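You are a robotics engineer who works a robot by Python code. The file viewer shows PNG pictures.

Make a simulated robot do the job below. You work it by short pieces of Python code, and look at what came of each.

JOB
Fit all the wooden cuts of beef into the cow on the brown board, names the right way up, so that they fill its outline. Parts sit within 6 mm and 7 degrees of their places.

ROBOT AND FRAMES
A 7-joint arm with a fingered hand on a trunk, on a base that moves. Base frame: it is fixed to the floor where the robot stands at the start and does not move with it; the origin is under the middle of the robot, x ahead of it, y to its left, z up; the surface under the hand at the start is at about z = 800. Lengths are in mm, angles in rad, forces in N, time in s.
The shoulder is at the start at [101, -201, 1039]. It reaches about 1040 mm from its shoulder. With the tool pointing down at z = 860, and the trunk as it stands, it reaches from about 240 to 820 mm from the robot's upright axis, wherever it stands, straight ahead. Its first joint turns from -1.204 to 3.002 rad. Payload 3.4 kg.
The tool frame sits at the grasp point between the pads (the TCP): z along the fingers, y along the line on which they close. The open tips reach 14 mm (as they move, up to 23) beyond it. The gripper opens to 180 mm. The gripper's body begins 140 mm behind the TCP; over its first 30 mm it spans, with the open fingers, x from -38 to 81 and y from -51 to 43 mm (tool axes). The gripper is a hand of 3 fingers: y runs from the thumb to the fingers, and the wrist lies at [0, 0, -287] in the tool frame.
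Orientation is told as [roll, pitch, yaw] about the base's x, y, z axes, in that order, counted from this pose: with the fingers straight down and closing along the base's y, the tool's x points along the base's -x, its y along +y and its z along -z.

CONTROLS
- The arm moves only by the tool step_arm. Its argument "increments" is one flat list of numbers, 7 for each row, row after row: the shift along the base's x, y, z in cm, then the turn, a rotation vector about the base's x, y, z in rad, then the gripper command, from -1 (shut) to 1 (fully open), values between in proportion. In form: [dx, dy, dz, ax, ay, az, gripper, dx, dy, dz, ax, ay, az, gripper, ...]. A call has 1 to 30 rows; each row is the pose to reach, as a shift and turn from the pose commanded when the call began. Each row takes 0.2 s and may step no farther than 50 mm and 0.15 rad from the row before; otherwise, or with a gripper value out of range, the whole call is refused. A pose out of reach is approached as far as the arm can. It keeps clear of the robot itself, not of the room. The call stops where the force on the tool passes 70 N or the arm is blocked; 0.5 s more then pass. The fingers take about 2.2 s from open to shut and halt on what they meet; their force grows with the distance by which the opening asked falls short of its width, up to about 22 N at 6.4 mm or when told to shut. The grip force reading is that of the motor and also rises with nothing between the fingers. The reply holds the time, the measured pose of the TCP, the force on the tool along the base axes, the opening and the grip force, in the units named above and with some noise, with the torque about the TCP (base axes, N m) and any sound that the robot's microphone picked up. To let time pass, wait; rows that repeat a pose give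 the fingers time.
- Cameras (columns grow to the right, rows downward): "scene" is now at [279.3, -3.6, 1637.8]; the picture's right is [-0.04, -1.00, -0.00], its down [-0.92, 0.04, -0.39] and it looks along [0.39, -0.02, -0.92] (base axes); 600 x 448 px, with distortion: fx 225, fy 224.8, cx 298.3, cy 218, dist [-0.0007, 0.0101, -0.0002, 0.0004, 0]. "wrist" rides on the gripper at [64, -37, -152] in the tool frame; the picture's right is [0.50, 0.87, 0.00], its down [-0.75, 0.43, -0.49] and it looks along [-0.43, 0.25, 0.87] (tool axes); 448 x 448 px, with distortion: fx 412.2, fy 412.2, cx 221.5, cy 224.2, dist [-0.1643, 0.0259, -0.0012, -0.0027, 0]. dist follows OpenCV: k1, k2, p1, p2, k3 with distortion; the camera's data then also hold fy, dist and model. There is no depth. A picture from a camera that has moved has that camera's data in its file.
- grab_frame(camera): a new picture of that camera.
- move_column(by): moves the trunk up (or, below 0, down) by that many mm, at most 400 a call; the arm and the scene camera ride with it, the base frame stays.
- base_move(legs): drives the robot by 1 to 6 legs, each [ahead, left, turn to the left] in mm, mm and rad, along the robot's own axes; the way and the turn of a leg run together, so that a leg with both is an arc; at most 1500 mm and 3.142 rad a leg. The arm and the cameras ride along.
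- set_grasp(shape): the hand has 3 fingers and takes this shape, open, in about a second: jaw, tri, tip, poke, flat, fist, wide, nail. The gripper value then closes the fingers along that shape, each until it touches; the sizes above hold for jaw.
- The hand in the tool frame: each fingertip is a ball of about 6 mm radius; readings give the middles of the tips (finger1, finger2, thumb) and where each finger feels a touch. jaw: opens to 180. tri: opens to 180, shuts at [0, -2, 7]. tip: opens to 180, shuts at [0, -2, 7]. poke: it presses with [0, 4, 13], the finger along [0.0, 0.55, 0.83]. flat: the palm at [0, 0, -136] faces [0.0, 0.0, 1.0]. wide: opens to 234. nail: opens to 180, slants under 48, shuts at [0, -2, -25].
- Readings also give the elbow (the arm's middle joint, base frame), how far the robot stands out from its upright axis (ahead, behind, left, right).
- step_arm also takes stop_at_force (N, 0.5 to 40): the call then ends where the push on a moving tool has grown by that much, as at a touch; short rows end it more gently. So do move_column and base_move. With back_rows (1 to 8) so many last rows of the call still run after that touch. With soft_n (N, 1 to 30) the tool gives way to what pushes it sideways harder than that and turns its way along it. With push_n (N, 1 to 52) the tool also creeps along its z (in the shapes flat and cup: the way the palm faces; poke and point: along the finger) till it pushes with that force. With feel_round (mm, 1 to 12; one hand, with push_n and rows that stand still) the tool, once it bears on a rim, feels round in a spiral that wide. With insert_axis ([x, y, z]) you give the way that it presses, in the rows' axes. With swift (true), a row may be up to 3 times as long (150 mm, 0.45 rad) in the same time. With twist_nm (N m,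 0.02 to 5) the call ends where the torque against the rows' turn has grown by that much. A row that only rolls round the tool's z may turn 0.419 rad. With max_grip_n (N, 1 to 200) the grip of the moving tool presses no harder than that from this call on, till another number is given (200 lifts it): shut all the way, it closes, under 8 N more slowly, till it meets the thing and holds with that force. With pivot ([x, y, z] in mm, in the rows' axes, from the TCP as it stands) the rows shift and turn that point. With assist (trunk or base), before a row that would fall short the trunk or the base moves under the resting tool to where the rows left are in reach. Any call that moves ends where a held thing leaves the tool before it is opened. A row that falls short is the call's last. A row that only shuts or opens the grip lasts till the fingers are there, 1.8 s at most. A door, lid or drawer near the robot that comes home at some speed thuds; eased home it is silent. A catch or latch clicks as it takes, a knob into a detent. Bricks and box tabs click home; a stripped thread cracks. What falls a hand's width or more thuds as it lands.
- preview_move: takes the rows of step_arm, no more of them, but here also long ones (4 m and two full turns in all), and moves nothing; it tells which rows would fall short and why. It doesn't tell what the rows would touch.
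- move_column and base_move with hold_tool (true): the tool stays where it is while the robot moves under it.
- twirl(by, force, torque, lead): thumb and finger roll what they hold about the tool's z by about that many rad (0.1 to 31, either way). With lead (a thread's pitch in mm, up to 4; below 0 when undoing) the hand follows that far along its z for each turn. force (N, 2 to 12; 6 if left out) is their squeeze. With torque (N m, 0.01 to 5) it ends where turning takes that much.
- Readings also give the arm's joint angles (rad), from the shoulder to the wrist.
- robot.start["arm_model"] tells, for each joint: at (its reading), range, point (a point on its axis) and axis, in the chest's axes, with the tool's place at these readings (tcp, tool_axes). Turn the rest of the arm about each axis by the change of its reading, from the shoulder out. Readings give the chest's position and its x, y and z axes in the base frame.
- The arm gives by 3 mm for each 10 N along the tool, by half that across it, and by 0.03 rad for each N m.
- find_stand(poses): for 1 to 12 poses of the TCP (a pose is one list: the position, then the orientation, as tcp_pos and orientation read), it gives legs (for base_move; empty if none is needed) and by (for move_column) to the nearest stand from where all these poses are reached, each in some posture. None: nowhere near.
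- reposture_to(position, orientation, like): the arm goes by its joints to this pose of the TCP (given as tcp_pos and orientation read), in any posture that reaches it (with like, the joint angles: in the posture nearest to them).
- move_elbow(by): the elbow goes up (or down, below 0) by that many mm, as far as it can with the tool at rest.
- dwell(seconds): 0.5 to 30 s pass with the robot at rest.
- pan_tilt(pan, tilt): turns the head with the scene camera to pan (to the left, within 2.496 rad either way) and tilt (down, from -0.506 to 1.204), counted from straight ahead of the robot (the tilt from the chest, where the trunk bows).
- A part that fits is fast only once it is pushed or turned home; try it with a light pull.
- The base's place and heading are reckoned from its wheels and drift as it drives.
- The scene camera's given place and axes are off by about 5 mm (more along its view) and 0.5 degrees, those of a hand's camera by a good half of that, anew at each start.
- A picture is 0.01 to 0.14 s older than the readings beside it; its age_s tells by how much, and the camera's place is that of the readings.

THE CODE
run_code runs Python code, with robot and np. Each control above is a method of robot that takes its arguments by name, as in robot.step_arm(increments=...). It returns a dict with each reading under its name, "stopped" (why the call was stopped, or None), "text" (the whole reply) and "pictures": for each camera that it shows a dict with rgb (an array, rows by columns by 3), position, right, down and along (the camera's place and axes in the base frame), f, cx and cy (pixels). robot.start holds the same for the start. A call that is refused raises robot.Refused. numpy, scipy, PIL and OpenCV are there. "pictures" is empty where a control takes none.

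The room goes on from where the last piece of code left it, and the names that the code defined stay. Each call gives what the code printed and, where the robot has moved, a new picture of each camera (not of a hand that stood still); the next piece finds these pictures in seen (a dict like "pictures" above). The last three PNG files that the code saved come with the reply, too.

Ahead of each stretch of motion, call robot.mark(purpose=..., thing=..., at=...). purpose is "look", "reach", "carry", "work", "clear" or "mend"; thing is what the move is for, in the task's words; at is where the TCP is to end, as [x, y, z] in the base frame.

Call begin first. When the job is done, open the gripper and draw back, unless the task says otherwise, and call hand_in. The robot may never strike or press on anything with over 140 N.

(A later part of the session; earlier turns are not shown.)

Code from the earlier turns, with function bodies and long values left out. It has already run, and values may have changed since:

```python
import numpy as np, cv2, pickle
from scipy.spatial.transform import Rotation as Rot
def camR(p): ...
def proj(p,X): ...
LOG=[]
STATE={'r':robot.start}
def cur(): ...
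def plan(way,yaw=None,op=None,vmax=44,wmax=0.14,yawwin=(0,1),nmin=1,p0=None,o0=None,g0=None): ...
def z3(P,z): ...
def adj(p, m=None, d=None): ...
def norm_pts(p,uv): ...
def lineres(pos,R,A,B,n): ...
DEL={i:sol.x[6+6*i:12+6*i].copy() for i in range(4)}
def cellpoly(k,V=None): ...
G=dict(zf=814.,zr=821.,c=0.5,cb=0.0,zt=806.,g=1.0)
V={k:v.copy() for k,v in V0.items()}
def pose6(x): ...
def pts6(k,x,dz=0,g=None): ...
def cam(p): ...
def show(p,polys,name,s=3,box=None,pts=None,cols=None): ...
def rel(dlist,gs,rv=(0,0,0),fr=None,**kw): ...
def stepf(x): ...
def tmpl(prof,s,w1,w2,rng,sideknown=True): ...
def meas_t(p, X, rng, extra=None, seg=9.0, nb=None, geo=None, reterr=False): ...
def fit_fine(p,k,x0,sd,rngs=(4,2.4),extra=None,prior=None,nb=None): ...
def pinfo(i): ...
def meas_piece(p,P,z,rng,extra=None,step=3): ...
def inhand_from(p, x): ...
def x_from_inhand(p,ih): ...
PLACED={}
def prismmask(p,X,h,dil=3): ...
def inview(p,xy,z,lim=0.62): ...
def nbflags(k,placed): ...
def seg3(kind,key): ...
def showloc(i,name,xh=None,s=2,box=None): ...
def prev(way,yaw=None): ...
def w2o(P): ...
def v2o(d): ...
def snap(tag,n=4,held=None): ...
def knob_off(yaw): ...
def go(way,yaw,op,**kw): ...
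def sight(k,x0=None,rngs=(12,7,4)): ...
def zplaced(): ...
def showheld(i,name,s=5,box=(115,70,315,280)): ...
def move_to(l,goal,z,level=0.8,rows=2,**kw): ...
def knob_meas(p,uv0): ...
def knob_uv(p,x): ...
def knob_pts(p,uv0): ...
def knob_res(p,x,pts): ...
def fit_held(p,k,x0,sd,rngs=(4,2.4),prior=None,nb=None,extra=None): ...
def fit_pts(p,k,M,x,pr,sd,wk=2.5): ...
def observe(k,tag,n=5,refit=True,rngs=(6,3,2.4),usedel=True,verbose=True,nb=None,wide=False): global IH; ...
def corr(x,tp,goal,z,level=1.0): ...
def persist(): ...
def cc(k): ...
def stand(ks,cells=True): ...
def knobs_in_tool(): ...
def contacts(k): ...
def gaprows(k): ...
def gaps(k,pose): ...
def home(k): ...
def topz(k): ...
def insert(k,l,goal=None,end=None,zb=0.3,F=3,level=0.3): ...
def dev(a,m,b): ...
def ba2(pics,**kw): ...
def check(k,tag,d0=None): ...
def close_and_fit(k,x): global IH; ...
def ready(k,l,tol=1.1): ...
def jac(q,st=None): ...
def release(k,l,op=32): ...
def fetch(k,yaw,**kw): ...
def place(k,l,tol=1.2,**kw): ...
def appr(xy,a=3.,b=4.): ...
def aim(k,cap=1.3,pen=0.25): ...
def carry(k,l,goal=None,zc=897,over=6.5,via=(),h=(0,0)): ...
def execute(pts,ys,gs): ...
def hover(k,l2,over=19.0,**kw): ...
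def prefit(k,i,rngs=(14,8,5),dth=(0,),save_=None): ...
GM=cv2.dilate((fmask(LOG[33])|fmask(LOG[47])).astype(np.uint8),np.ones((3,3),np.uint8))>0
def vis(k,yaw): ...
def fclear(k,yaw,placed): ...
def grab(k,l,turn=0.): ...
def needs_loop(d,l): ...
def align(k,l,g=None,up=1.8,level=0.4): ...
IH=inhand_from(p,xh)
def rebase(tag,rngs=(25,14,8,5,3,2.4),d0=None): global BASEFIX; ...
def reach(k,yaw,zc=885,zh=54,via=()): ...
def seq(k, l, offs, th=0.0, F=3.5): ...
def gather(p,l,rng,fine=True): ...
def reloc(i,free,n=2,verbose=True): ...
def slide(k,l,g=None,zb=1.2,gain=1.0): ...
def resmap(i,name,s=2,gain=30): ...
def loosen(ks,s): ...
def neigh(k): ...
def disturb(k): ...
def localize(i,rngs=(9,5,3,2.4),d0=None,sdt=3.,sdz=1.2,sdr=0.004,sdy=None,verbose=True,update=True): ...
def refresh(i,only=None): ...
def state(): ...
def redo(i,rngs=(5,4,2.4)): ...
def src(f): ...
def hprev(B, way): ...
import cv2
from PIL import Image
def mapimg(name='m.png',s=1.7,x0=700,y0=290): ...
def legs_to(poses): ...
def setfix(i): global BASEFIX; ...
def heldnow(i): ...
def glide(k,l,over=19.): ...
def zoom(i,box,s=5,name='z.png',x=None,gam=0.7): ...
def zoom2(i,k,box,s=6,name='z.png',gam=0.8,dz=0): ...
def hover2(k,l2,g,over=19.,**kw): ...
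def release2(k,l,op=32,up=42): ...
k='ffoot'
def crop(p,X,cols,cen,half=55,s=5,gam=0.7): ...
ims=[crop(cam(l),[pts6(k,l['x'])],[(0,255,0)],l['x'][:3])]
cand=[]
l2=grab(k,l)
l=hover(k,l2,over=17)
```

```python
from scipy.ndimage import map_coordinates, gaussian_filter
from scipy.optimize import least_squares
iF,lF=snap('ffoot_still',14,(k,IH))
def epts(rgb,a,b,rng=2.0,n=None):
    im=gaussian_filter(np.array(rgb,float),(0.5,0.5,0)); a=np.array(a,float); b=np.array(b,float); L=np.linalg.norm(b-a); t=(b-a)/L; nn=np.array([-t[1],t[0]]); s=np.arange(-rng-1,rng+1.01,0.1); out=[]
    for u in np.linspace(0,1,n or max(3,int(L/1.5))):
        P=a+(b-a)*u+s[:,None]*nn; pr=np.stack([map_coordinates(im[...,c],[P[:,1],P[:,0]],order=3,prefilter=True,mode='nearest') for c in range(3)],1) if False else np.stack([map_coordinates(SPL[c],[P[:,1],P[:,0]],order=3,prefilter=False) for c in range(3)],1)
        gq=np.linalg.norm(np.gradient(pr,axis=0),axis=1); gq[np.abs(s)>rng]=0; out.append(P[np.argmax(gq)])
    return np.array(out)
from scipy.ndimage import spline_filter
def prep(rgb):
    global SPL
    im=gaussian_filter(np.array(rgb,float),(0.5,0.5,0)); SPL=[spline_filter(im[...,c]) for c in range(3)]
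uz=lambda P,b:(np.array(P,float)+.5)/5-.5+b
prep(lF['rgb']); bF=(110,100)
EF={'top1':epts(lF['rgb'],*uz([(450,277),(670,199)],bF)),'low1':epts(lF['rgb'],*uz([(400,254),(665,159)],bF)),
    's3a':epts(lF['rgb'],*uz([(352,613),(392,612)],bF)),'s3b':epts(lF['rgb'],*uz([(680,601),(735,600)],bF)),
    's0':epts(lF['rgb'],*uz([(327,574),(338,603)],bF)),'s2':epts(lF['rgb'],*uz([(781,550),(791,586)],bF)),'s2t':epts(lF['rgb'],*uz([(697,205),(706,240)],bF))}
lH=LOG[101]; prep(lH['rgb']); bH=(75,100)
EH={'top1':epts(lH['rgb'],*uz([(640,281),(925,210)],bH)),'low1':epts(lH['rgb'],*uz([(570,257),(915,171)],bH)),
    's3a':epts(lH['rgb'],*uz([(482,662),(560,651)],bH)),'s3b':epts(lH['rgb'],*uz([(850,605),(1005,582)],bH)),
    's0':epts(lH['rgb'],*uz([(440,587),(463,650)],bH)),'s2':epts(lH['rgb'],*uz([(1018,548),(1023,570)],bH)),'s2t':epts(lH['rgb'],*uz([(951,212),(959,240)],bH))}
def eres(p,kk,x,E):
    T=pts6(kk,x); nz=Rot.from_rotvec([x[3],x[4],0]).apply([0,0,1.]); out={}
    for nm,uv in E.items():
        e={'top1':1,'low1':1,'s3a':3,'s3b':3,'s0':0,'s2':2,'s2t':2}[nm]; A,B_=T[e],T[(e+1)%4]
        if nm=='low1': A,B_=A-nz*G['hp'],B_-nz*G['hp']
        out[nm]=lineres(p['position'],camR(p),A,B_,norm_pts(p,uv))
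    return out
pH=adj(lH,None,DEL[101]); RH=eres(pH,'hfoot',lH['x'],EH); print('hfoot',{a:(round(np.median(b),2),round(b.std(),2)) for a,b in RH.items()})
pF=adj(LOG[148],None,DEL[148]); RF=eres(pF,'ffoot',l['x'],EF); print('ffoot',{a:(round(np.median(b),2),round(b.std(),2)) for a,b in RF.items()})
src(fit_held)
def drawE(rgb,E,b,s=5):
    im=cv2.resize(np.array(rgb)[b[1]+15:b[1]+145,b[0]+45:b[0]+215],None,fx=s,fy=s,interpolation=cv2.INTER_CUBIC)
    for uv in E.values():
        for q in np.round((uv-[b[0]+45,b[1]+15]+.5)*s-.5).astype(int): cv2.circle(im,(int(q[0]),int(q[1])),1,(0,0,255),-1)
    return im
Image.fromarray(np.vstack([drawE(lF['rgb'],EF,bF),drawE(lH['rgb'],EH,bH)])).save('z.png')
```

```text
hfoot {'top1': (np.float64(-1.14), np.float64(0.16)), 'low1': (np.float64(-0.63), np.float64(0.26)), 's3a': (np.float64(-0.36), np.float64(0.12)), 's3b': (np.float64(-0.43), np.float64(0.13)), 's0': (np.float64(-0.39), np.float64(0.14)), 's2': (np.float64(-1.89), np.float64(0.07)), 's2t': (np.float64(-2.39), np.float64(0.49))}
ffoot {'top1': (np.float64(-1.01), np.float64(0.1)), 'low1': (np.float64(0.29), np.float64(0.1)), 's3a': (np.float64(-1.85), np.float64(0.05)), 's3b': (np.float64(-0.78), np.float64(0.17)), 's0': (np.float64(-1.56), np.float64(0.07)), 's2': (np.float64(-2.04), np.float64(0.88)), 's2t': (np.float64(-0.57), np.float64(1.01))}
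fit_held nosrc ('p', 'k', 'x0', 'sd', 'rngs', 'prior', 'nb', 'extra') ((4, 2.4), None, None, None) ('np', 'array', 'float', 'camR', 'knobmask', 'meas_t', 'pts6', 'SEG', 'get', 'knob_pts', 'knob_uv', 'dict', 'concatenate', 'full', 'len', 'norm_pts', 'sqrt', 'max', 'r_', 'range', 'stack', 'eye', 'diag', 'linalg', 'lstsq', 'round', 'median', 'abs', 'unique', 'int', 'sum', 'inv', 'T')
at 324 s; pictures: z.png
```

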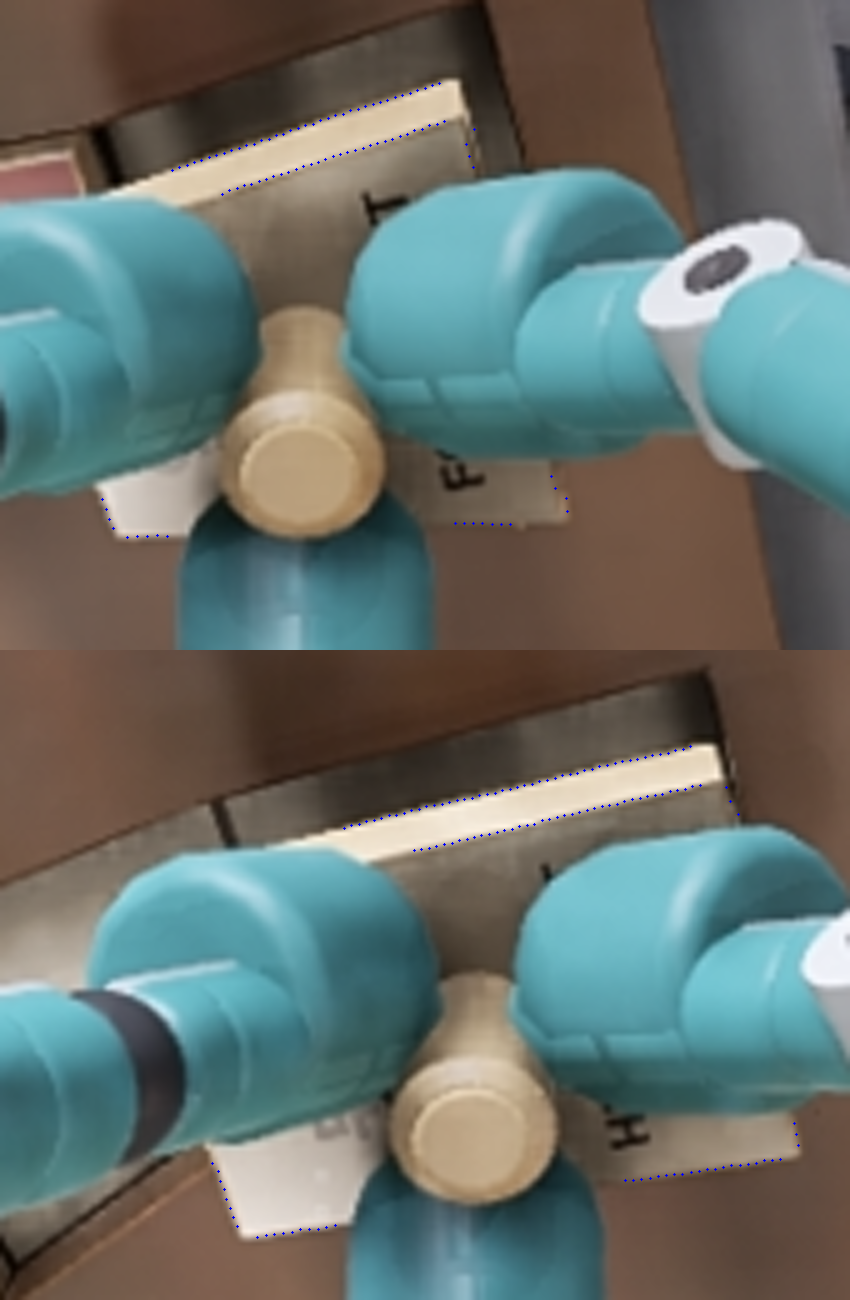

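```python
off={a:np.median(b) for a,b in RH.items()}
def ktop(p,x): return proj(p,np.array([x[:3]+Rot.from_rotvec([x[3],x[4],0]).apply([0,0,20.])]))[0]
def arc(rgb,c,r,a0,a1):
    prep(rgb); out=[]
    for a in np.radians(np.arange(a0,a1,6)):
        s=np.arange(r-3,r+3,.1); P=c+s[:,None]*[np.cos(a),np.sin(a)]; pr=np.stack([map_coordinates(SPL[j],[P[:,1],P[:,0]],order=3,prefilter=False) for j in range(3)],1); out.append(P[np.argmax(np.linalg.norm(np.gradient(pr,axis=0),axis=1))])
    P=np.array(out); so=least_squares(lambda v:np.linalg.norm(P-v[:2],axis=1)-v[2],np.r_[c,r],loss='soft_l1',f_scale=.2); return so.x,np.median(np.abs(so.fun))
aF=arc(lF['rgb'],np.array([215.2,206.2]),16.3,10,172); aH=arc(lH['rgb'],np.array([214.3,209.]),16.6,10,172); print(aF,aH)
kH=aH[0][:2]+[0,aH[0][2]]-ktop(pH,lH['x']); print(kH)
def f(x):
    R=eres(pF,'ffoot',x,EF); r=[(np.median(R[a])-off[a])/sg for a,sg in (('top1',.3),('low1',.3),('s3a',.35),('s3b',.35),('s0',.5),('s2',.6))]
    r+=[np.polyfit(np.linspace(-1,1,len(R[a])),R[a],1)[0]/.2 for a in ('top1','low1')]
    r+=list((aF[0][:2]+[0,aF[0][2]]-ktop(pF,x)-kH)/.3); r+=[(x[2]-(l['tp'][2]-18.3))/1.5,x[3]/.02,x[4]/.02]
    return np.array(r)
so=least_squares(f,l['x'],x_scale=[1,1,1,.01,.01,.01],diff_step=None); xF=so.x; print(so.fun.round(2)); print((xF-l['x']).round(3),xF[3:].round(3),np.sqrt(np.diag(np.linalg.inv(so.jac.T@so.jac))).round(3))
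print('in tool',(l['Rt'].T@(xF[:3]-l['tp'])).round(2),'piece-cell',(xF[:2]-cc(k)).round(2),xF[2]-G['hp']-G['zf'])
```

```text
(array([214.85258449, 205.01457469,  17.24120209]), np.float64(0.2127752568143677)) (array([214.26180292, 208.03979805,  17.3469597 ]), np.float64(0.13881433065774829))
[ 0.13310032 14.46898013]
[ 0.15  0.68 -0.58  1.57 -0.75 -0.95  0.51  0.88 -0.26 -0.07 -0.75 -0.56 -0.02]
[ 0.182  0.228  0.118  0.028 -0.015  0.   ] [-0.011 -0.    -0.01 ] [0.168 0.293 0.651 0.006 0.008 0.005]
in tool [-1.08  0.13 19.42] piece-cell [4.1  0.59] 29.143900829039012
at 324 s; pictures: none, as the robot has not moved
```

```python
IH=inhand_from(pF,xF); l['x']=xF
g=np.r_[cc(k)+[0.2,0],0]
d,rv=corr(l['x'],l['tp'],g,zplaced()+1.8,0); dd=v2o(d); h=v2o(np.r_[appr(g,2,2.5),0])*needs_loop(d,l); print(d,rv,h)
ds=[dd*[1,1,0.2]+h,dd*[1,1,.65]+h*0.3,dd] if h.any() else [dd*[.85,.85,0.4],dd]
r=rel(ds,[-1]*len(ds),v2o(rv)); print(r['stopped'],r['contact_force'],r['time_s'])
def obsF(tag):
    global IH,EF,aF,pF,l
    l=observe(k,tag,refit=False,n=10); i=len(LOG)-1; pF=adj(l,None,DEL[i]); prep(l['rgb'])
    EF={a:epts(l['rgb'],b[0],b[-1]) for a,b in EF0.items()}; aF=arc(l['rgb'],np.array([215.,205.]),17.2,10,172)
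    so=least_squares(f,l['x'],x_scale=[1,1,1,.01,.01,.01]); print(' refit',(so.x-l['x']).round(3),so.fun.round(1)); l['x']=so.x; IH=inhand_from(pF,so.x); l['held']=(k,IH); x=so.x
    print(' F>> ',(x[:2]-cc(k)).round(2),'bottom',round(x[2]-G['hp']-G['zf'],2),x[3:].round(3),gaps(k,np.r_[x[:2],x[5]]))
    prep(l['rgb']); C=z3(cellpoly(k,V),G['zr'])
    for e,(u0,u1) in ((1,(.15,.9)),(2,(.06,.3))):
        A,B_=C[e],C[(e+1)%4]; uv=epts(l['rgb'],*proj(pF,np.array([A+(B_-A)*u0,A+(B_-A)*u1]))); rr=lineres(pF['position'],camR(pF),A,B_,norm_pts(pF,uv)); print('  rim',e,np.round(rr[::4],1))
    zoom(i,(110,100,310,250),s=5,x=x); return l
EF0={a:np.array([b[0],b[-1]]) for a,b in EF.items()}
for a,b in EF.items():
    c=b.mean(0); t=np.linalg.svd(b-c)[2][0]; s=(b-c)@t; EF0[a]=np.array([c+t*s[0],c+t*s[-1]])
l=obsF('ffoot_low')
```

```text
[ -3.89520493  -0.46237864 -15.243231  ] [0.         0.         0.01010531] [0. 0. 0.]
None [0.3, -0.3, -1.0] 324.6
 loc 150 d [-0.5 -0.5 -0.1] [-1. -0. -1.] sd [0.34 0.22 0.66] {'brd': (33, 0.92), 'pl': (38, 0.05)} {}
 >> piece-cell [-0.41  0.39] bottom over floor 15.04 tilt [-0.02  -0.002] th -0.0014 tool [-0.001  0.005  0.89 ] in tool [-1.1  0.1 19.4]
 refit [-0.18  -0.158  0.368  0.001  0.01   0.004] [ 0.5  0.6 -0.3  1.6 -1.3 -1.7  0.5  1.  -0.4 -0.1 -0.5 -0.9  0.4]
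 F>>  [-0.59  0.23] bottom 15.41 [-0.018  0.008  0.002] {'fshank': 1.61, 'wall': -0.07}
  rim 1 [-1.  -0.9 -0.8 -0.7 -0.8 -0.8 -0.7 -0.3 -1.9 -0.3 -0.3]
  rim 2 [-1.6 -0.4 -0.8 -1.3]
at 325 s; pictures: scene, wrist, z.png
```

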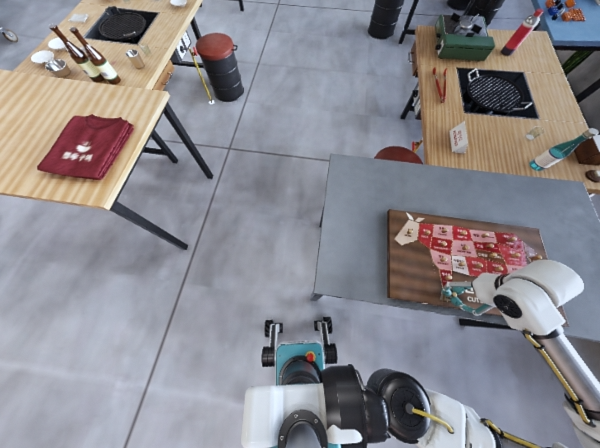

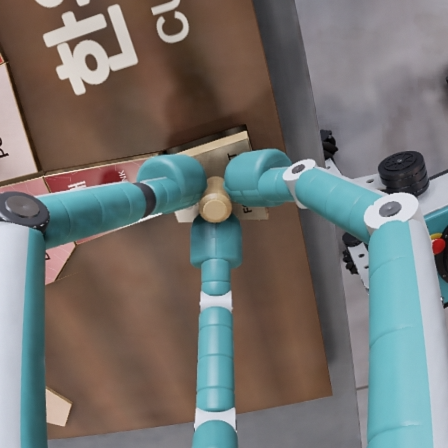

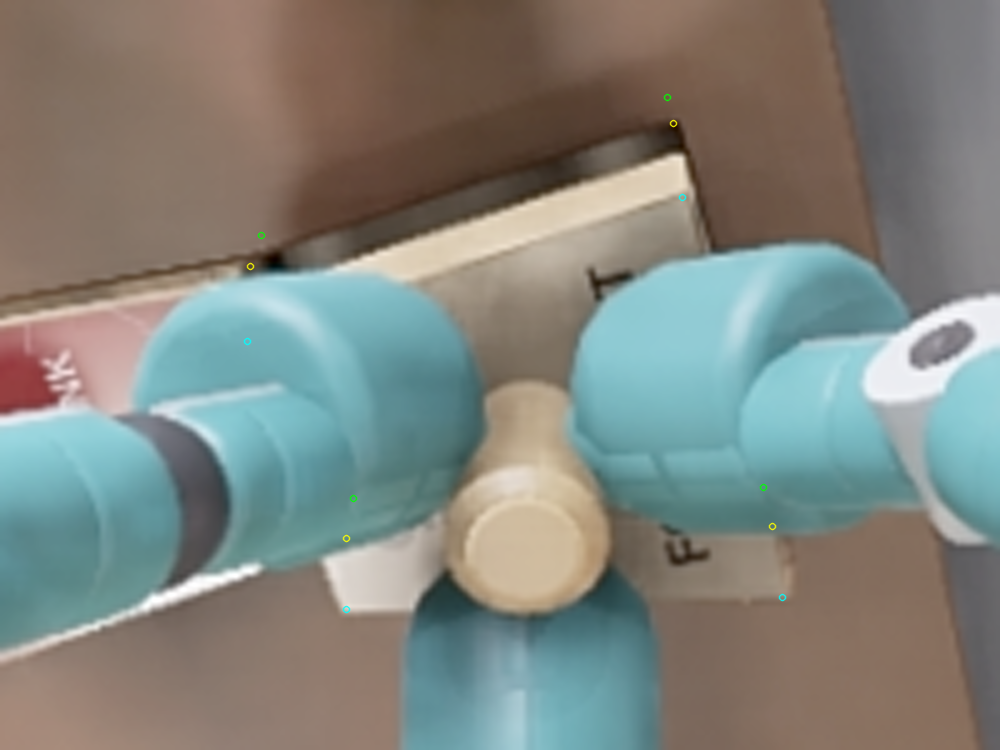

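```python
g=np.r_[cc(k)+[0.15,-0.2],0]
d,rv=corr(l['x'],l['tp'],g,G['zf']+0.0,0); dd=v2o(d); print(d,rv)
r=rel([dd*[1,1,.2],dd*[1,1,.55],dd],[-1]*3,v2o(rv),stop_at_force=3); print(r['stopped'],r['contact_force'],r['torque'],r['time_s'])
l=obsF('ffoot_in')
```

```text
[  0.84168264  -0.21148036 -15.40965484] [ 0.        -0.        -0.0024291]
stopped in row 3: the force on the tool changed by as much as was asked; the commanded pose now lies on the row's line, as far along as the tool got [-0.8, 0.9, 0.0] [-0.03, -0.01, 0.0] 326.0
 loc 151 d [-1.4  0.6  0. ] [-2. -1.  2.] sd [0.31 0.22 0.55] {'brd': (21, 0.39), 'pl': (34, 0.08)} {}
 >> piece-cell [-0.25 -0.24] bottom over floor 5.81 tilt [-0.019  0.005] th 0.0026 tool [-0.005  0.004  0.89 ] in tool [-0.8  0.2 19.1]
 refit [ 0.21   0.231  0.136 -0.027 -0.018 -0.011] [ 0.7  0.5  0.   1.7 -1.8 -1.6  0.3  0.8 -0.1  0.1 -0.4 -2.3 -0.7]
 F>>  [-0.04 -0.01] bottom 5.94 [-0.046 -0.014 -0.009] {'fshank': 0.96, 'wall': 0.35}
  rim 1 [-1.5 -1.4 -1.3 -1.4 -1.2 -1.  -0.8 -0.8 -0.7 -0.8 -0.7 -0.7]
  rim 2 [ 0.2  0.  -0.4  1. ]
at 326 s; pictures: scene, wrist, z.png
```

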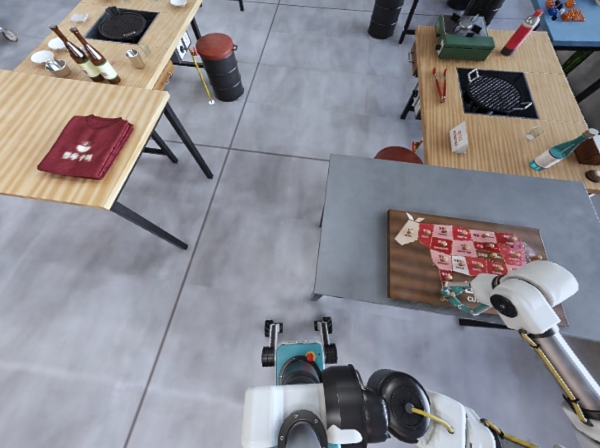

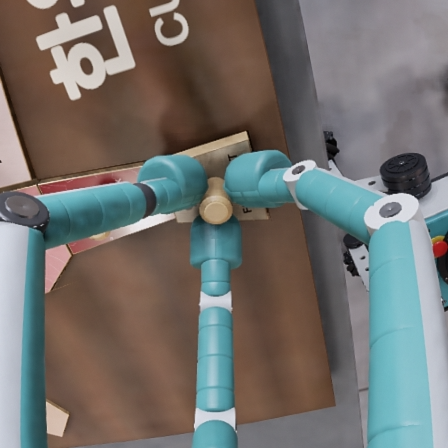

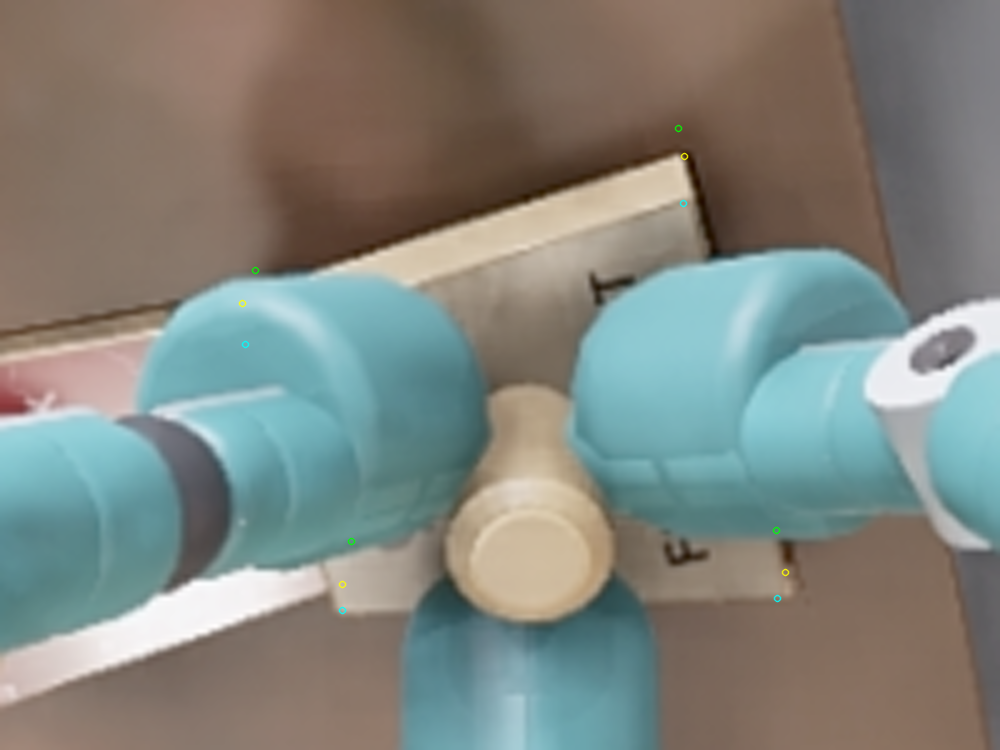

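```python
r=rel([(-0.3,0.8,0),(-0.3,0.8,-3),(-0.3,0.7,-6.0)],[-1]*3,stop_at_force=3.5); print(r['stopped'],r['tcp_pos'],r['contact_force'],r['torque'],r['time_s'])
l=observe(k,'ffoot_in2',refit=False,n=10); zoom(len(LOG)-1,(110,100,310,250),s=5,x=l['x'])
```

```text
None [362.9, 45.6, 847.6] [0.6, 0.7, -0.1] [0.01, -0.01, -0.03] 327.2
 loc 152 d [-1.3  0.4  0. ] [ 1. -3. -1.] sd [0.31 0.27 0.5 ] {'brd': (13, 0.26), 'pl': (25, 0.07)} {}
 >> piece-cell [-0.11  0.42] bottom over floor -0.44 tilt [-0.044 -0.014] th -0.0082 tool [-0.004  0.002  0.891] in tool [-1.1  0.2 18.9]
at 327 s; pictures: scene, wrist, z.png
```

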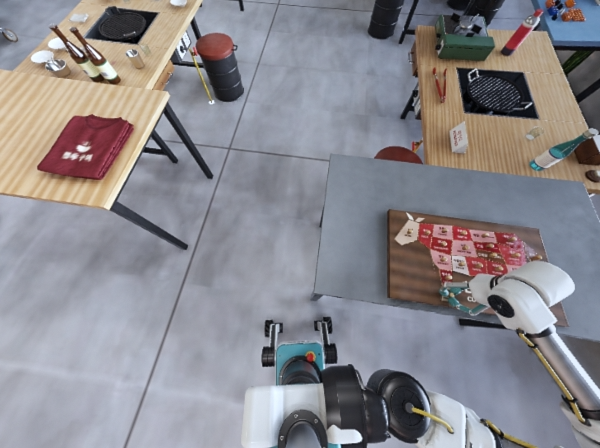

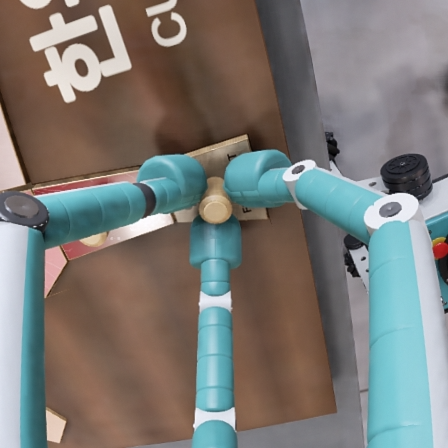

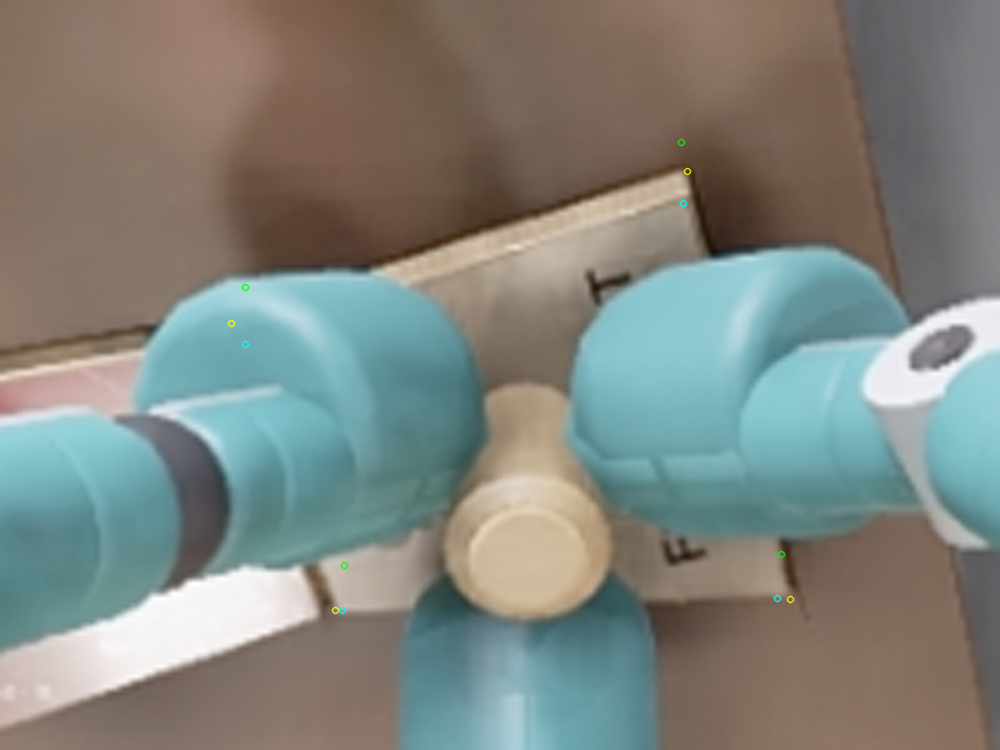

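```python
l=release2(k,l,op=32,up=42); print(state()); zoom2(len(LOG)-1,k,(140,105,290,225),s=6)
```

```text
release None [364.9, 45.1, 890.2] F [-0.3, 0.2, -0.6] op 37.8 None t 329.7
 loc 153 d [-0.  -0.6 -0.1] [ 2. -2.  2.] sd [0.24 0.17 0.48] {'brd': (37, 0.27), 'pl': (63, 0.11)} {}
 == placed ffoot [ 0.66 -1.02] -0.0068 0.08 [(1, 7, -0.08), (2, 4, -0.02), (3, 4, -0.13)] free fit z 1.93 tilt [-0.002 -0.015] {'fshank': 0.46, 'wall': -0.7}
{'head': [-0.8, 0.1, -0.7], 'knuckle': [0.6, 0.3, 0.2], 'tail': [0.2, 0.2, -0.2], 'round': [-0.8, -0.0, 0.3], 'flank': [-0.4, 0.0, 0.3], 'navel': [0.2, 0.1, -1.3], 'shoulder': [0.9, 0.1, 0.2], 'chuck': [-0.9, -0.5, 1.0], 'fshank': [0.1, 0.2, 0.9], 'tender': [-0.4, -0.4, -0.6], 'strip': [0.5, 0.6, 0.1], 'point': [0.7, -1.1, -1.2], 'ribeye': [0.5, -0.4, 0.7], 'hfoot': [-0.2, 0.0, 0.9], 'hshank': [0.9, 1.1, 0.0], 'rump': [-0.3, 0.2, -0.5], 'neck': [-0.1, -0.6, 0.4], 'skirt': [0.7, -0.1, -0.5], 'srib': [0.7, 0.5, -0.4], 'brisket': [-0.1, 0.1, -1.6], 'ffoot': [0.7, -1.0, -0.7]}
None
at 330 s; pictures: scene, wrist, b.png, z.png
```

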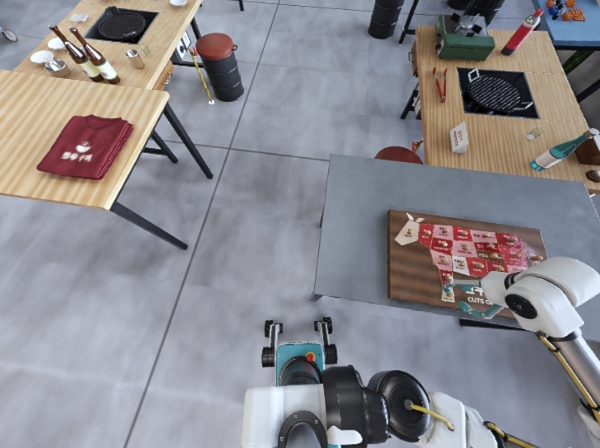

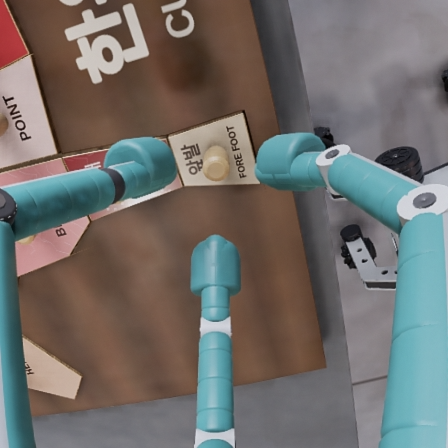

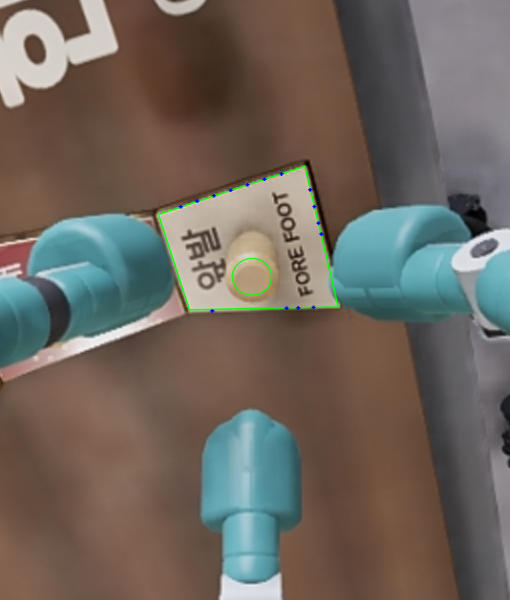

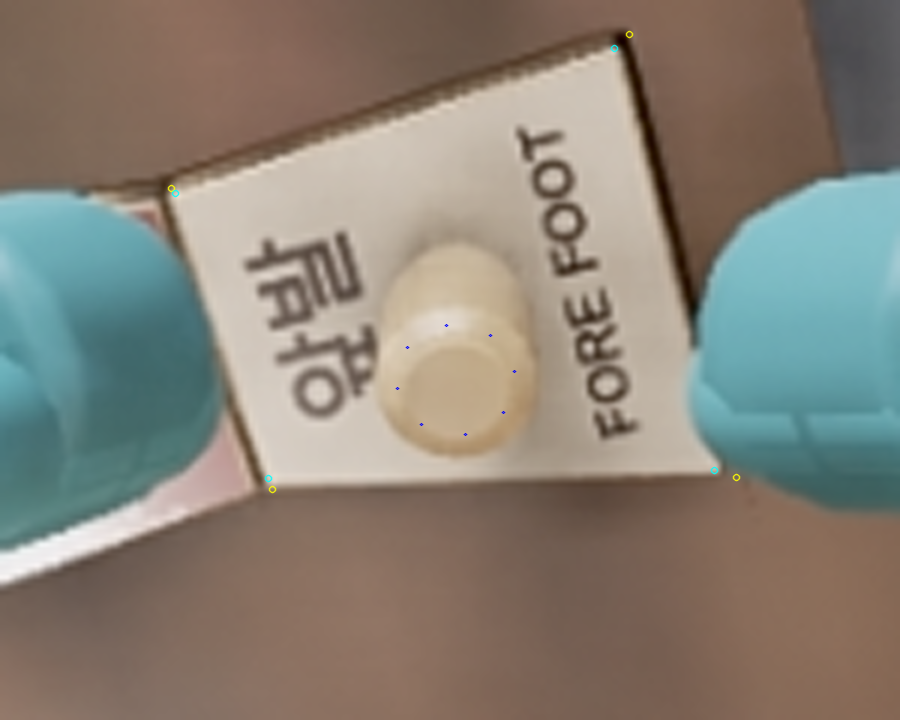

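```python
t=np.array([235.,-50.,1070.]); robot.mark(purpose='clear',thing='cow puzzle',at=[float(a) for a in t])
p0,o0=cur(); pts,ys,gs=plan([np.r_[p0[:2]+[-15,-15],950],t],yaw=-0.35,op=170,yawwin=(0.05,1)); print(np.round(gs,2),len(pts))
execute(pts,ys,gs)
```

```text
[0.89 0.89 0.89 0.89 0.89 0.89 0.89 0.89 0.89 0.89 0.89] 11
 go 11 rows None [234.3, -50.6, 1069.6] [-0.001, -0.007, -0.346] q [1.318, 2.532, -0.531, 2.063, 2.316, -1.909, -1.033] F [0.0, -0.1, -0.2] op 170.9 t 332.4
at 332 s; pictures: scene, wrist
```

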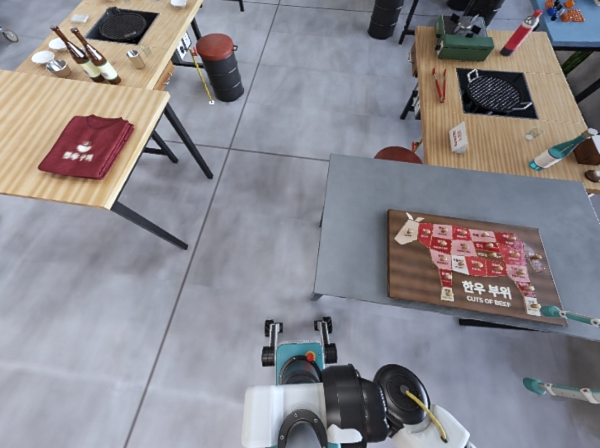

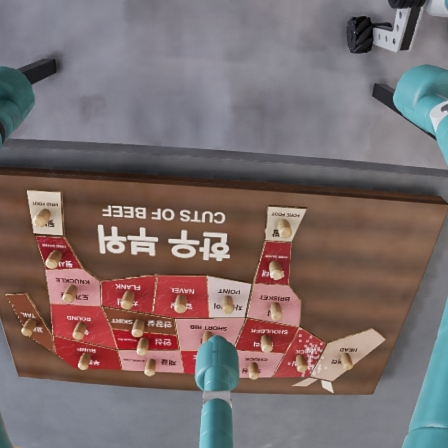

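```python
i,lz=snap('final',14); p=adj(lz,None,np.zeros(6))
s=2.0; ys_,xs_=np.meshgrid(np.arange(290,-330,-1/s),np.arange(690,290,-1/s)); X=np.c_[xs_.ravel(),ys_.ravel(),np.full(xs_.size,zplaced())]
uv=proj(p,X).astype(np.float32); im=cv2.remap(np.array(lz['rgb']),uv[:,0].reshape(xs_.shape),uv[:,1].reshape(xs_.shape),cv2.INTER_CUBIC)
Image.fromarray(im).save('a.png')
Image.fromarray(cv2.resize(np.array(lz['rgb'])[170:410,:][::-1,::-1],None,fx=3,fy=3,interpolation=cv2.INTER_CUBIC)).save('b.png')
fr=[robot.grab_frame(camera='scene') for _ in range(8)]
sc=np.mean([ (f_['pictures']['scene'] if 'pictures' in f_ else f_)['rgb'] for f_ in fr],0).astype(np.uint8)
Image.fromarray(cv2.resize(sc[140:345,305:600],None,fx=4,fy=4,interpolation=cv2.INTER_CUBIC)).save('c.png')
print(len(PLACED),max(np.linalg.norm(PLACED[j][:2]-cc(j)) for j in PLACED),np.degrees(max(abs(PLACED[j][2]) for j in PLACED)))
```

```text
21 1.3646995146407128 0.9142544151346471
at 332 s; pictures: a.png, b.png, c.png
```

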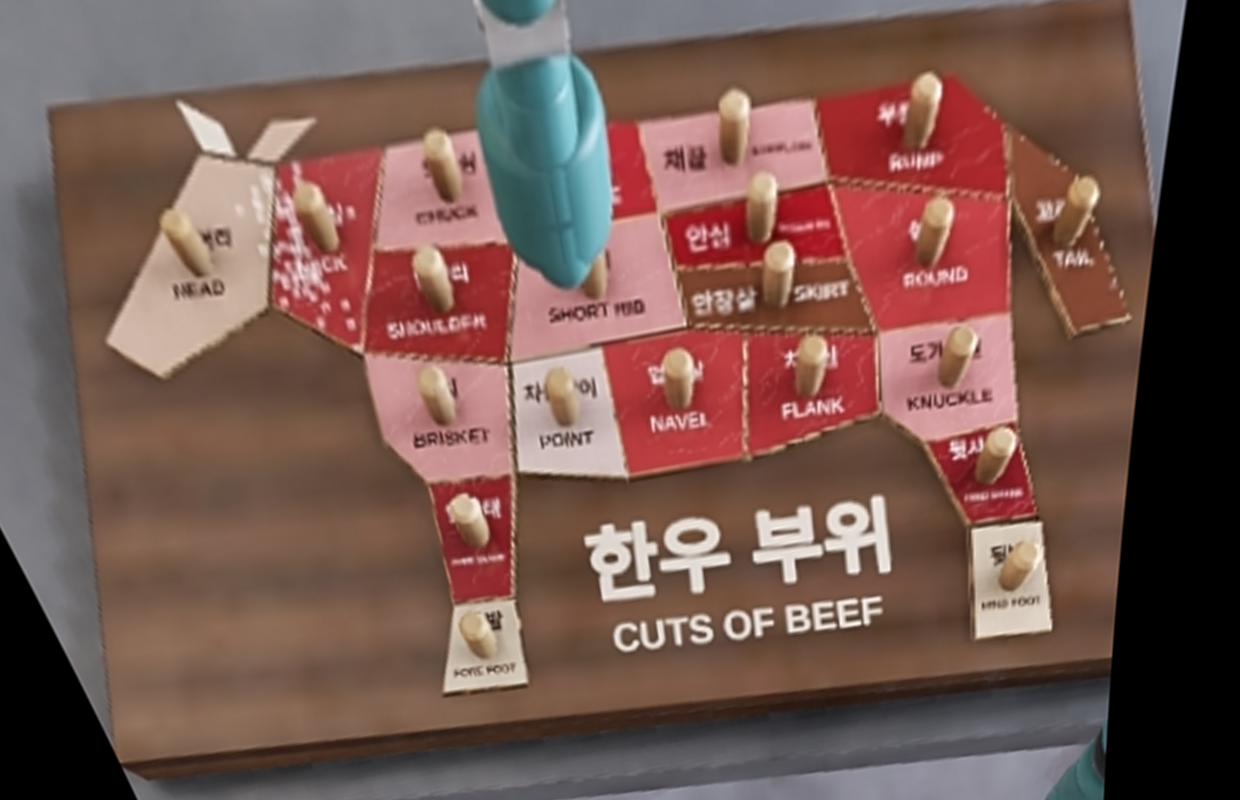

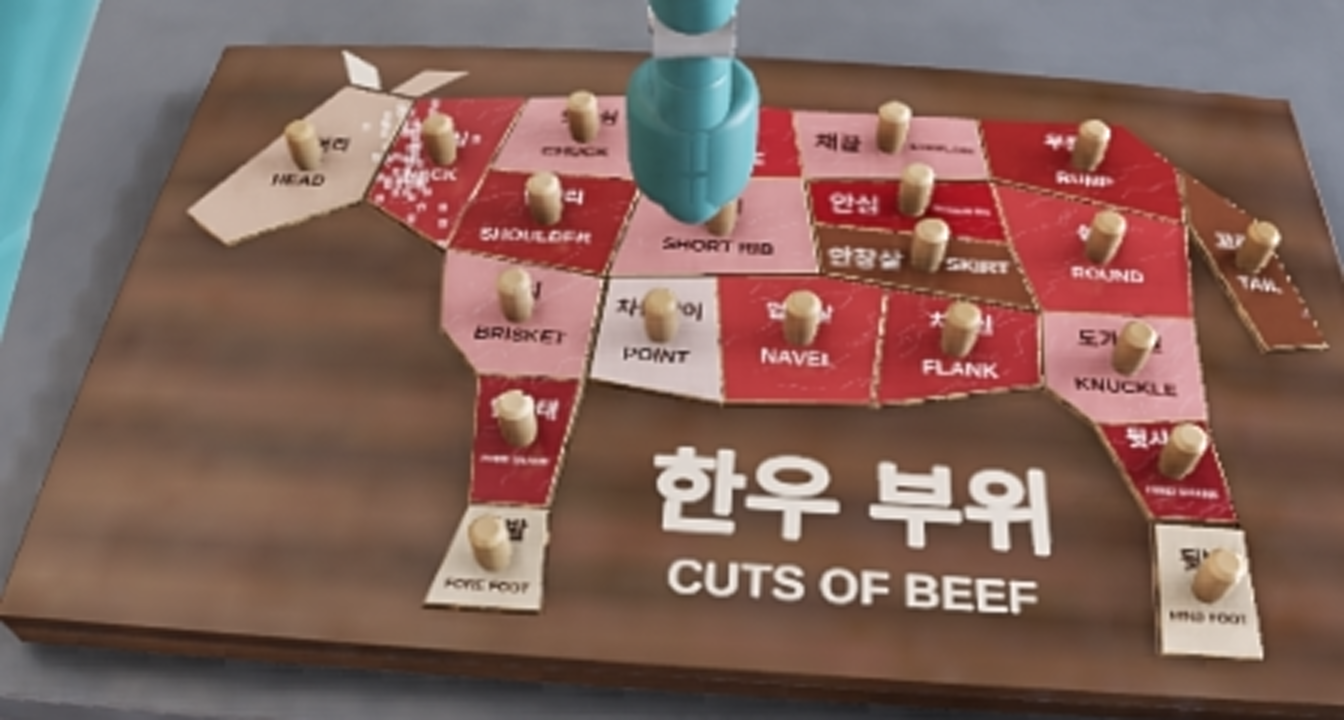

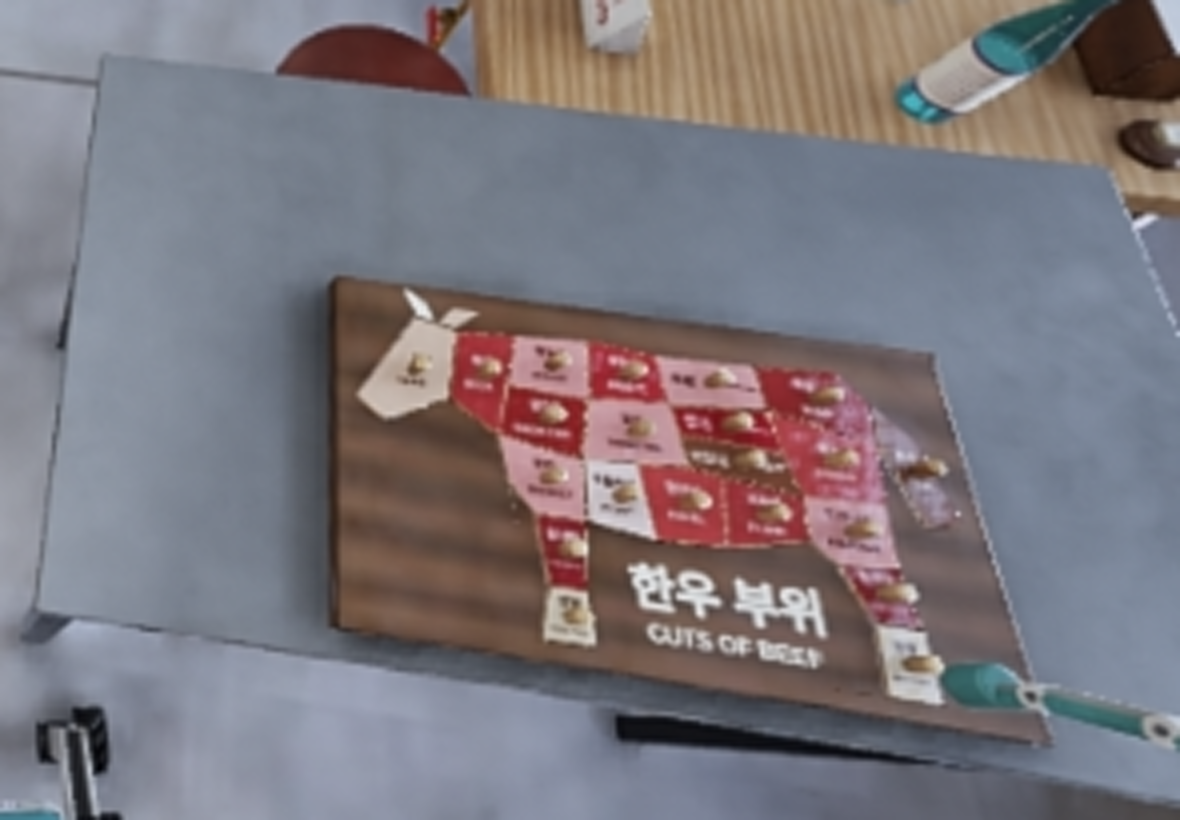

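Request:
hand_in()

```text
Handed in.
```

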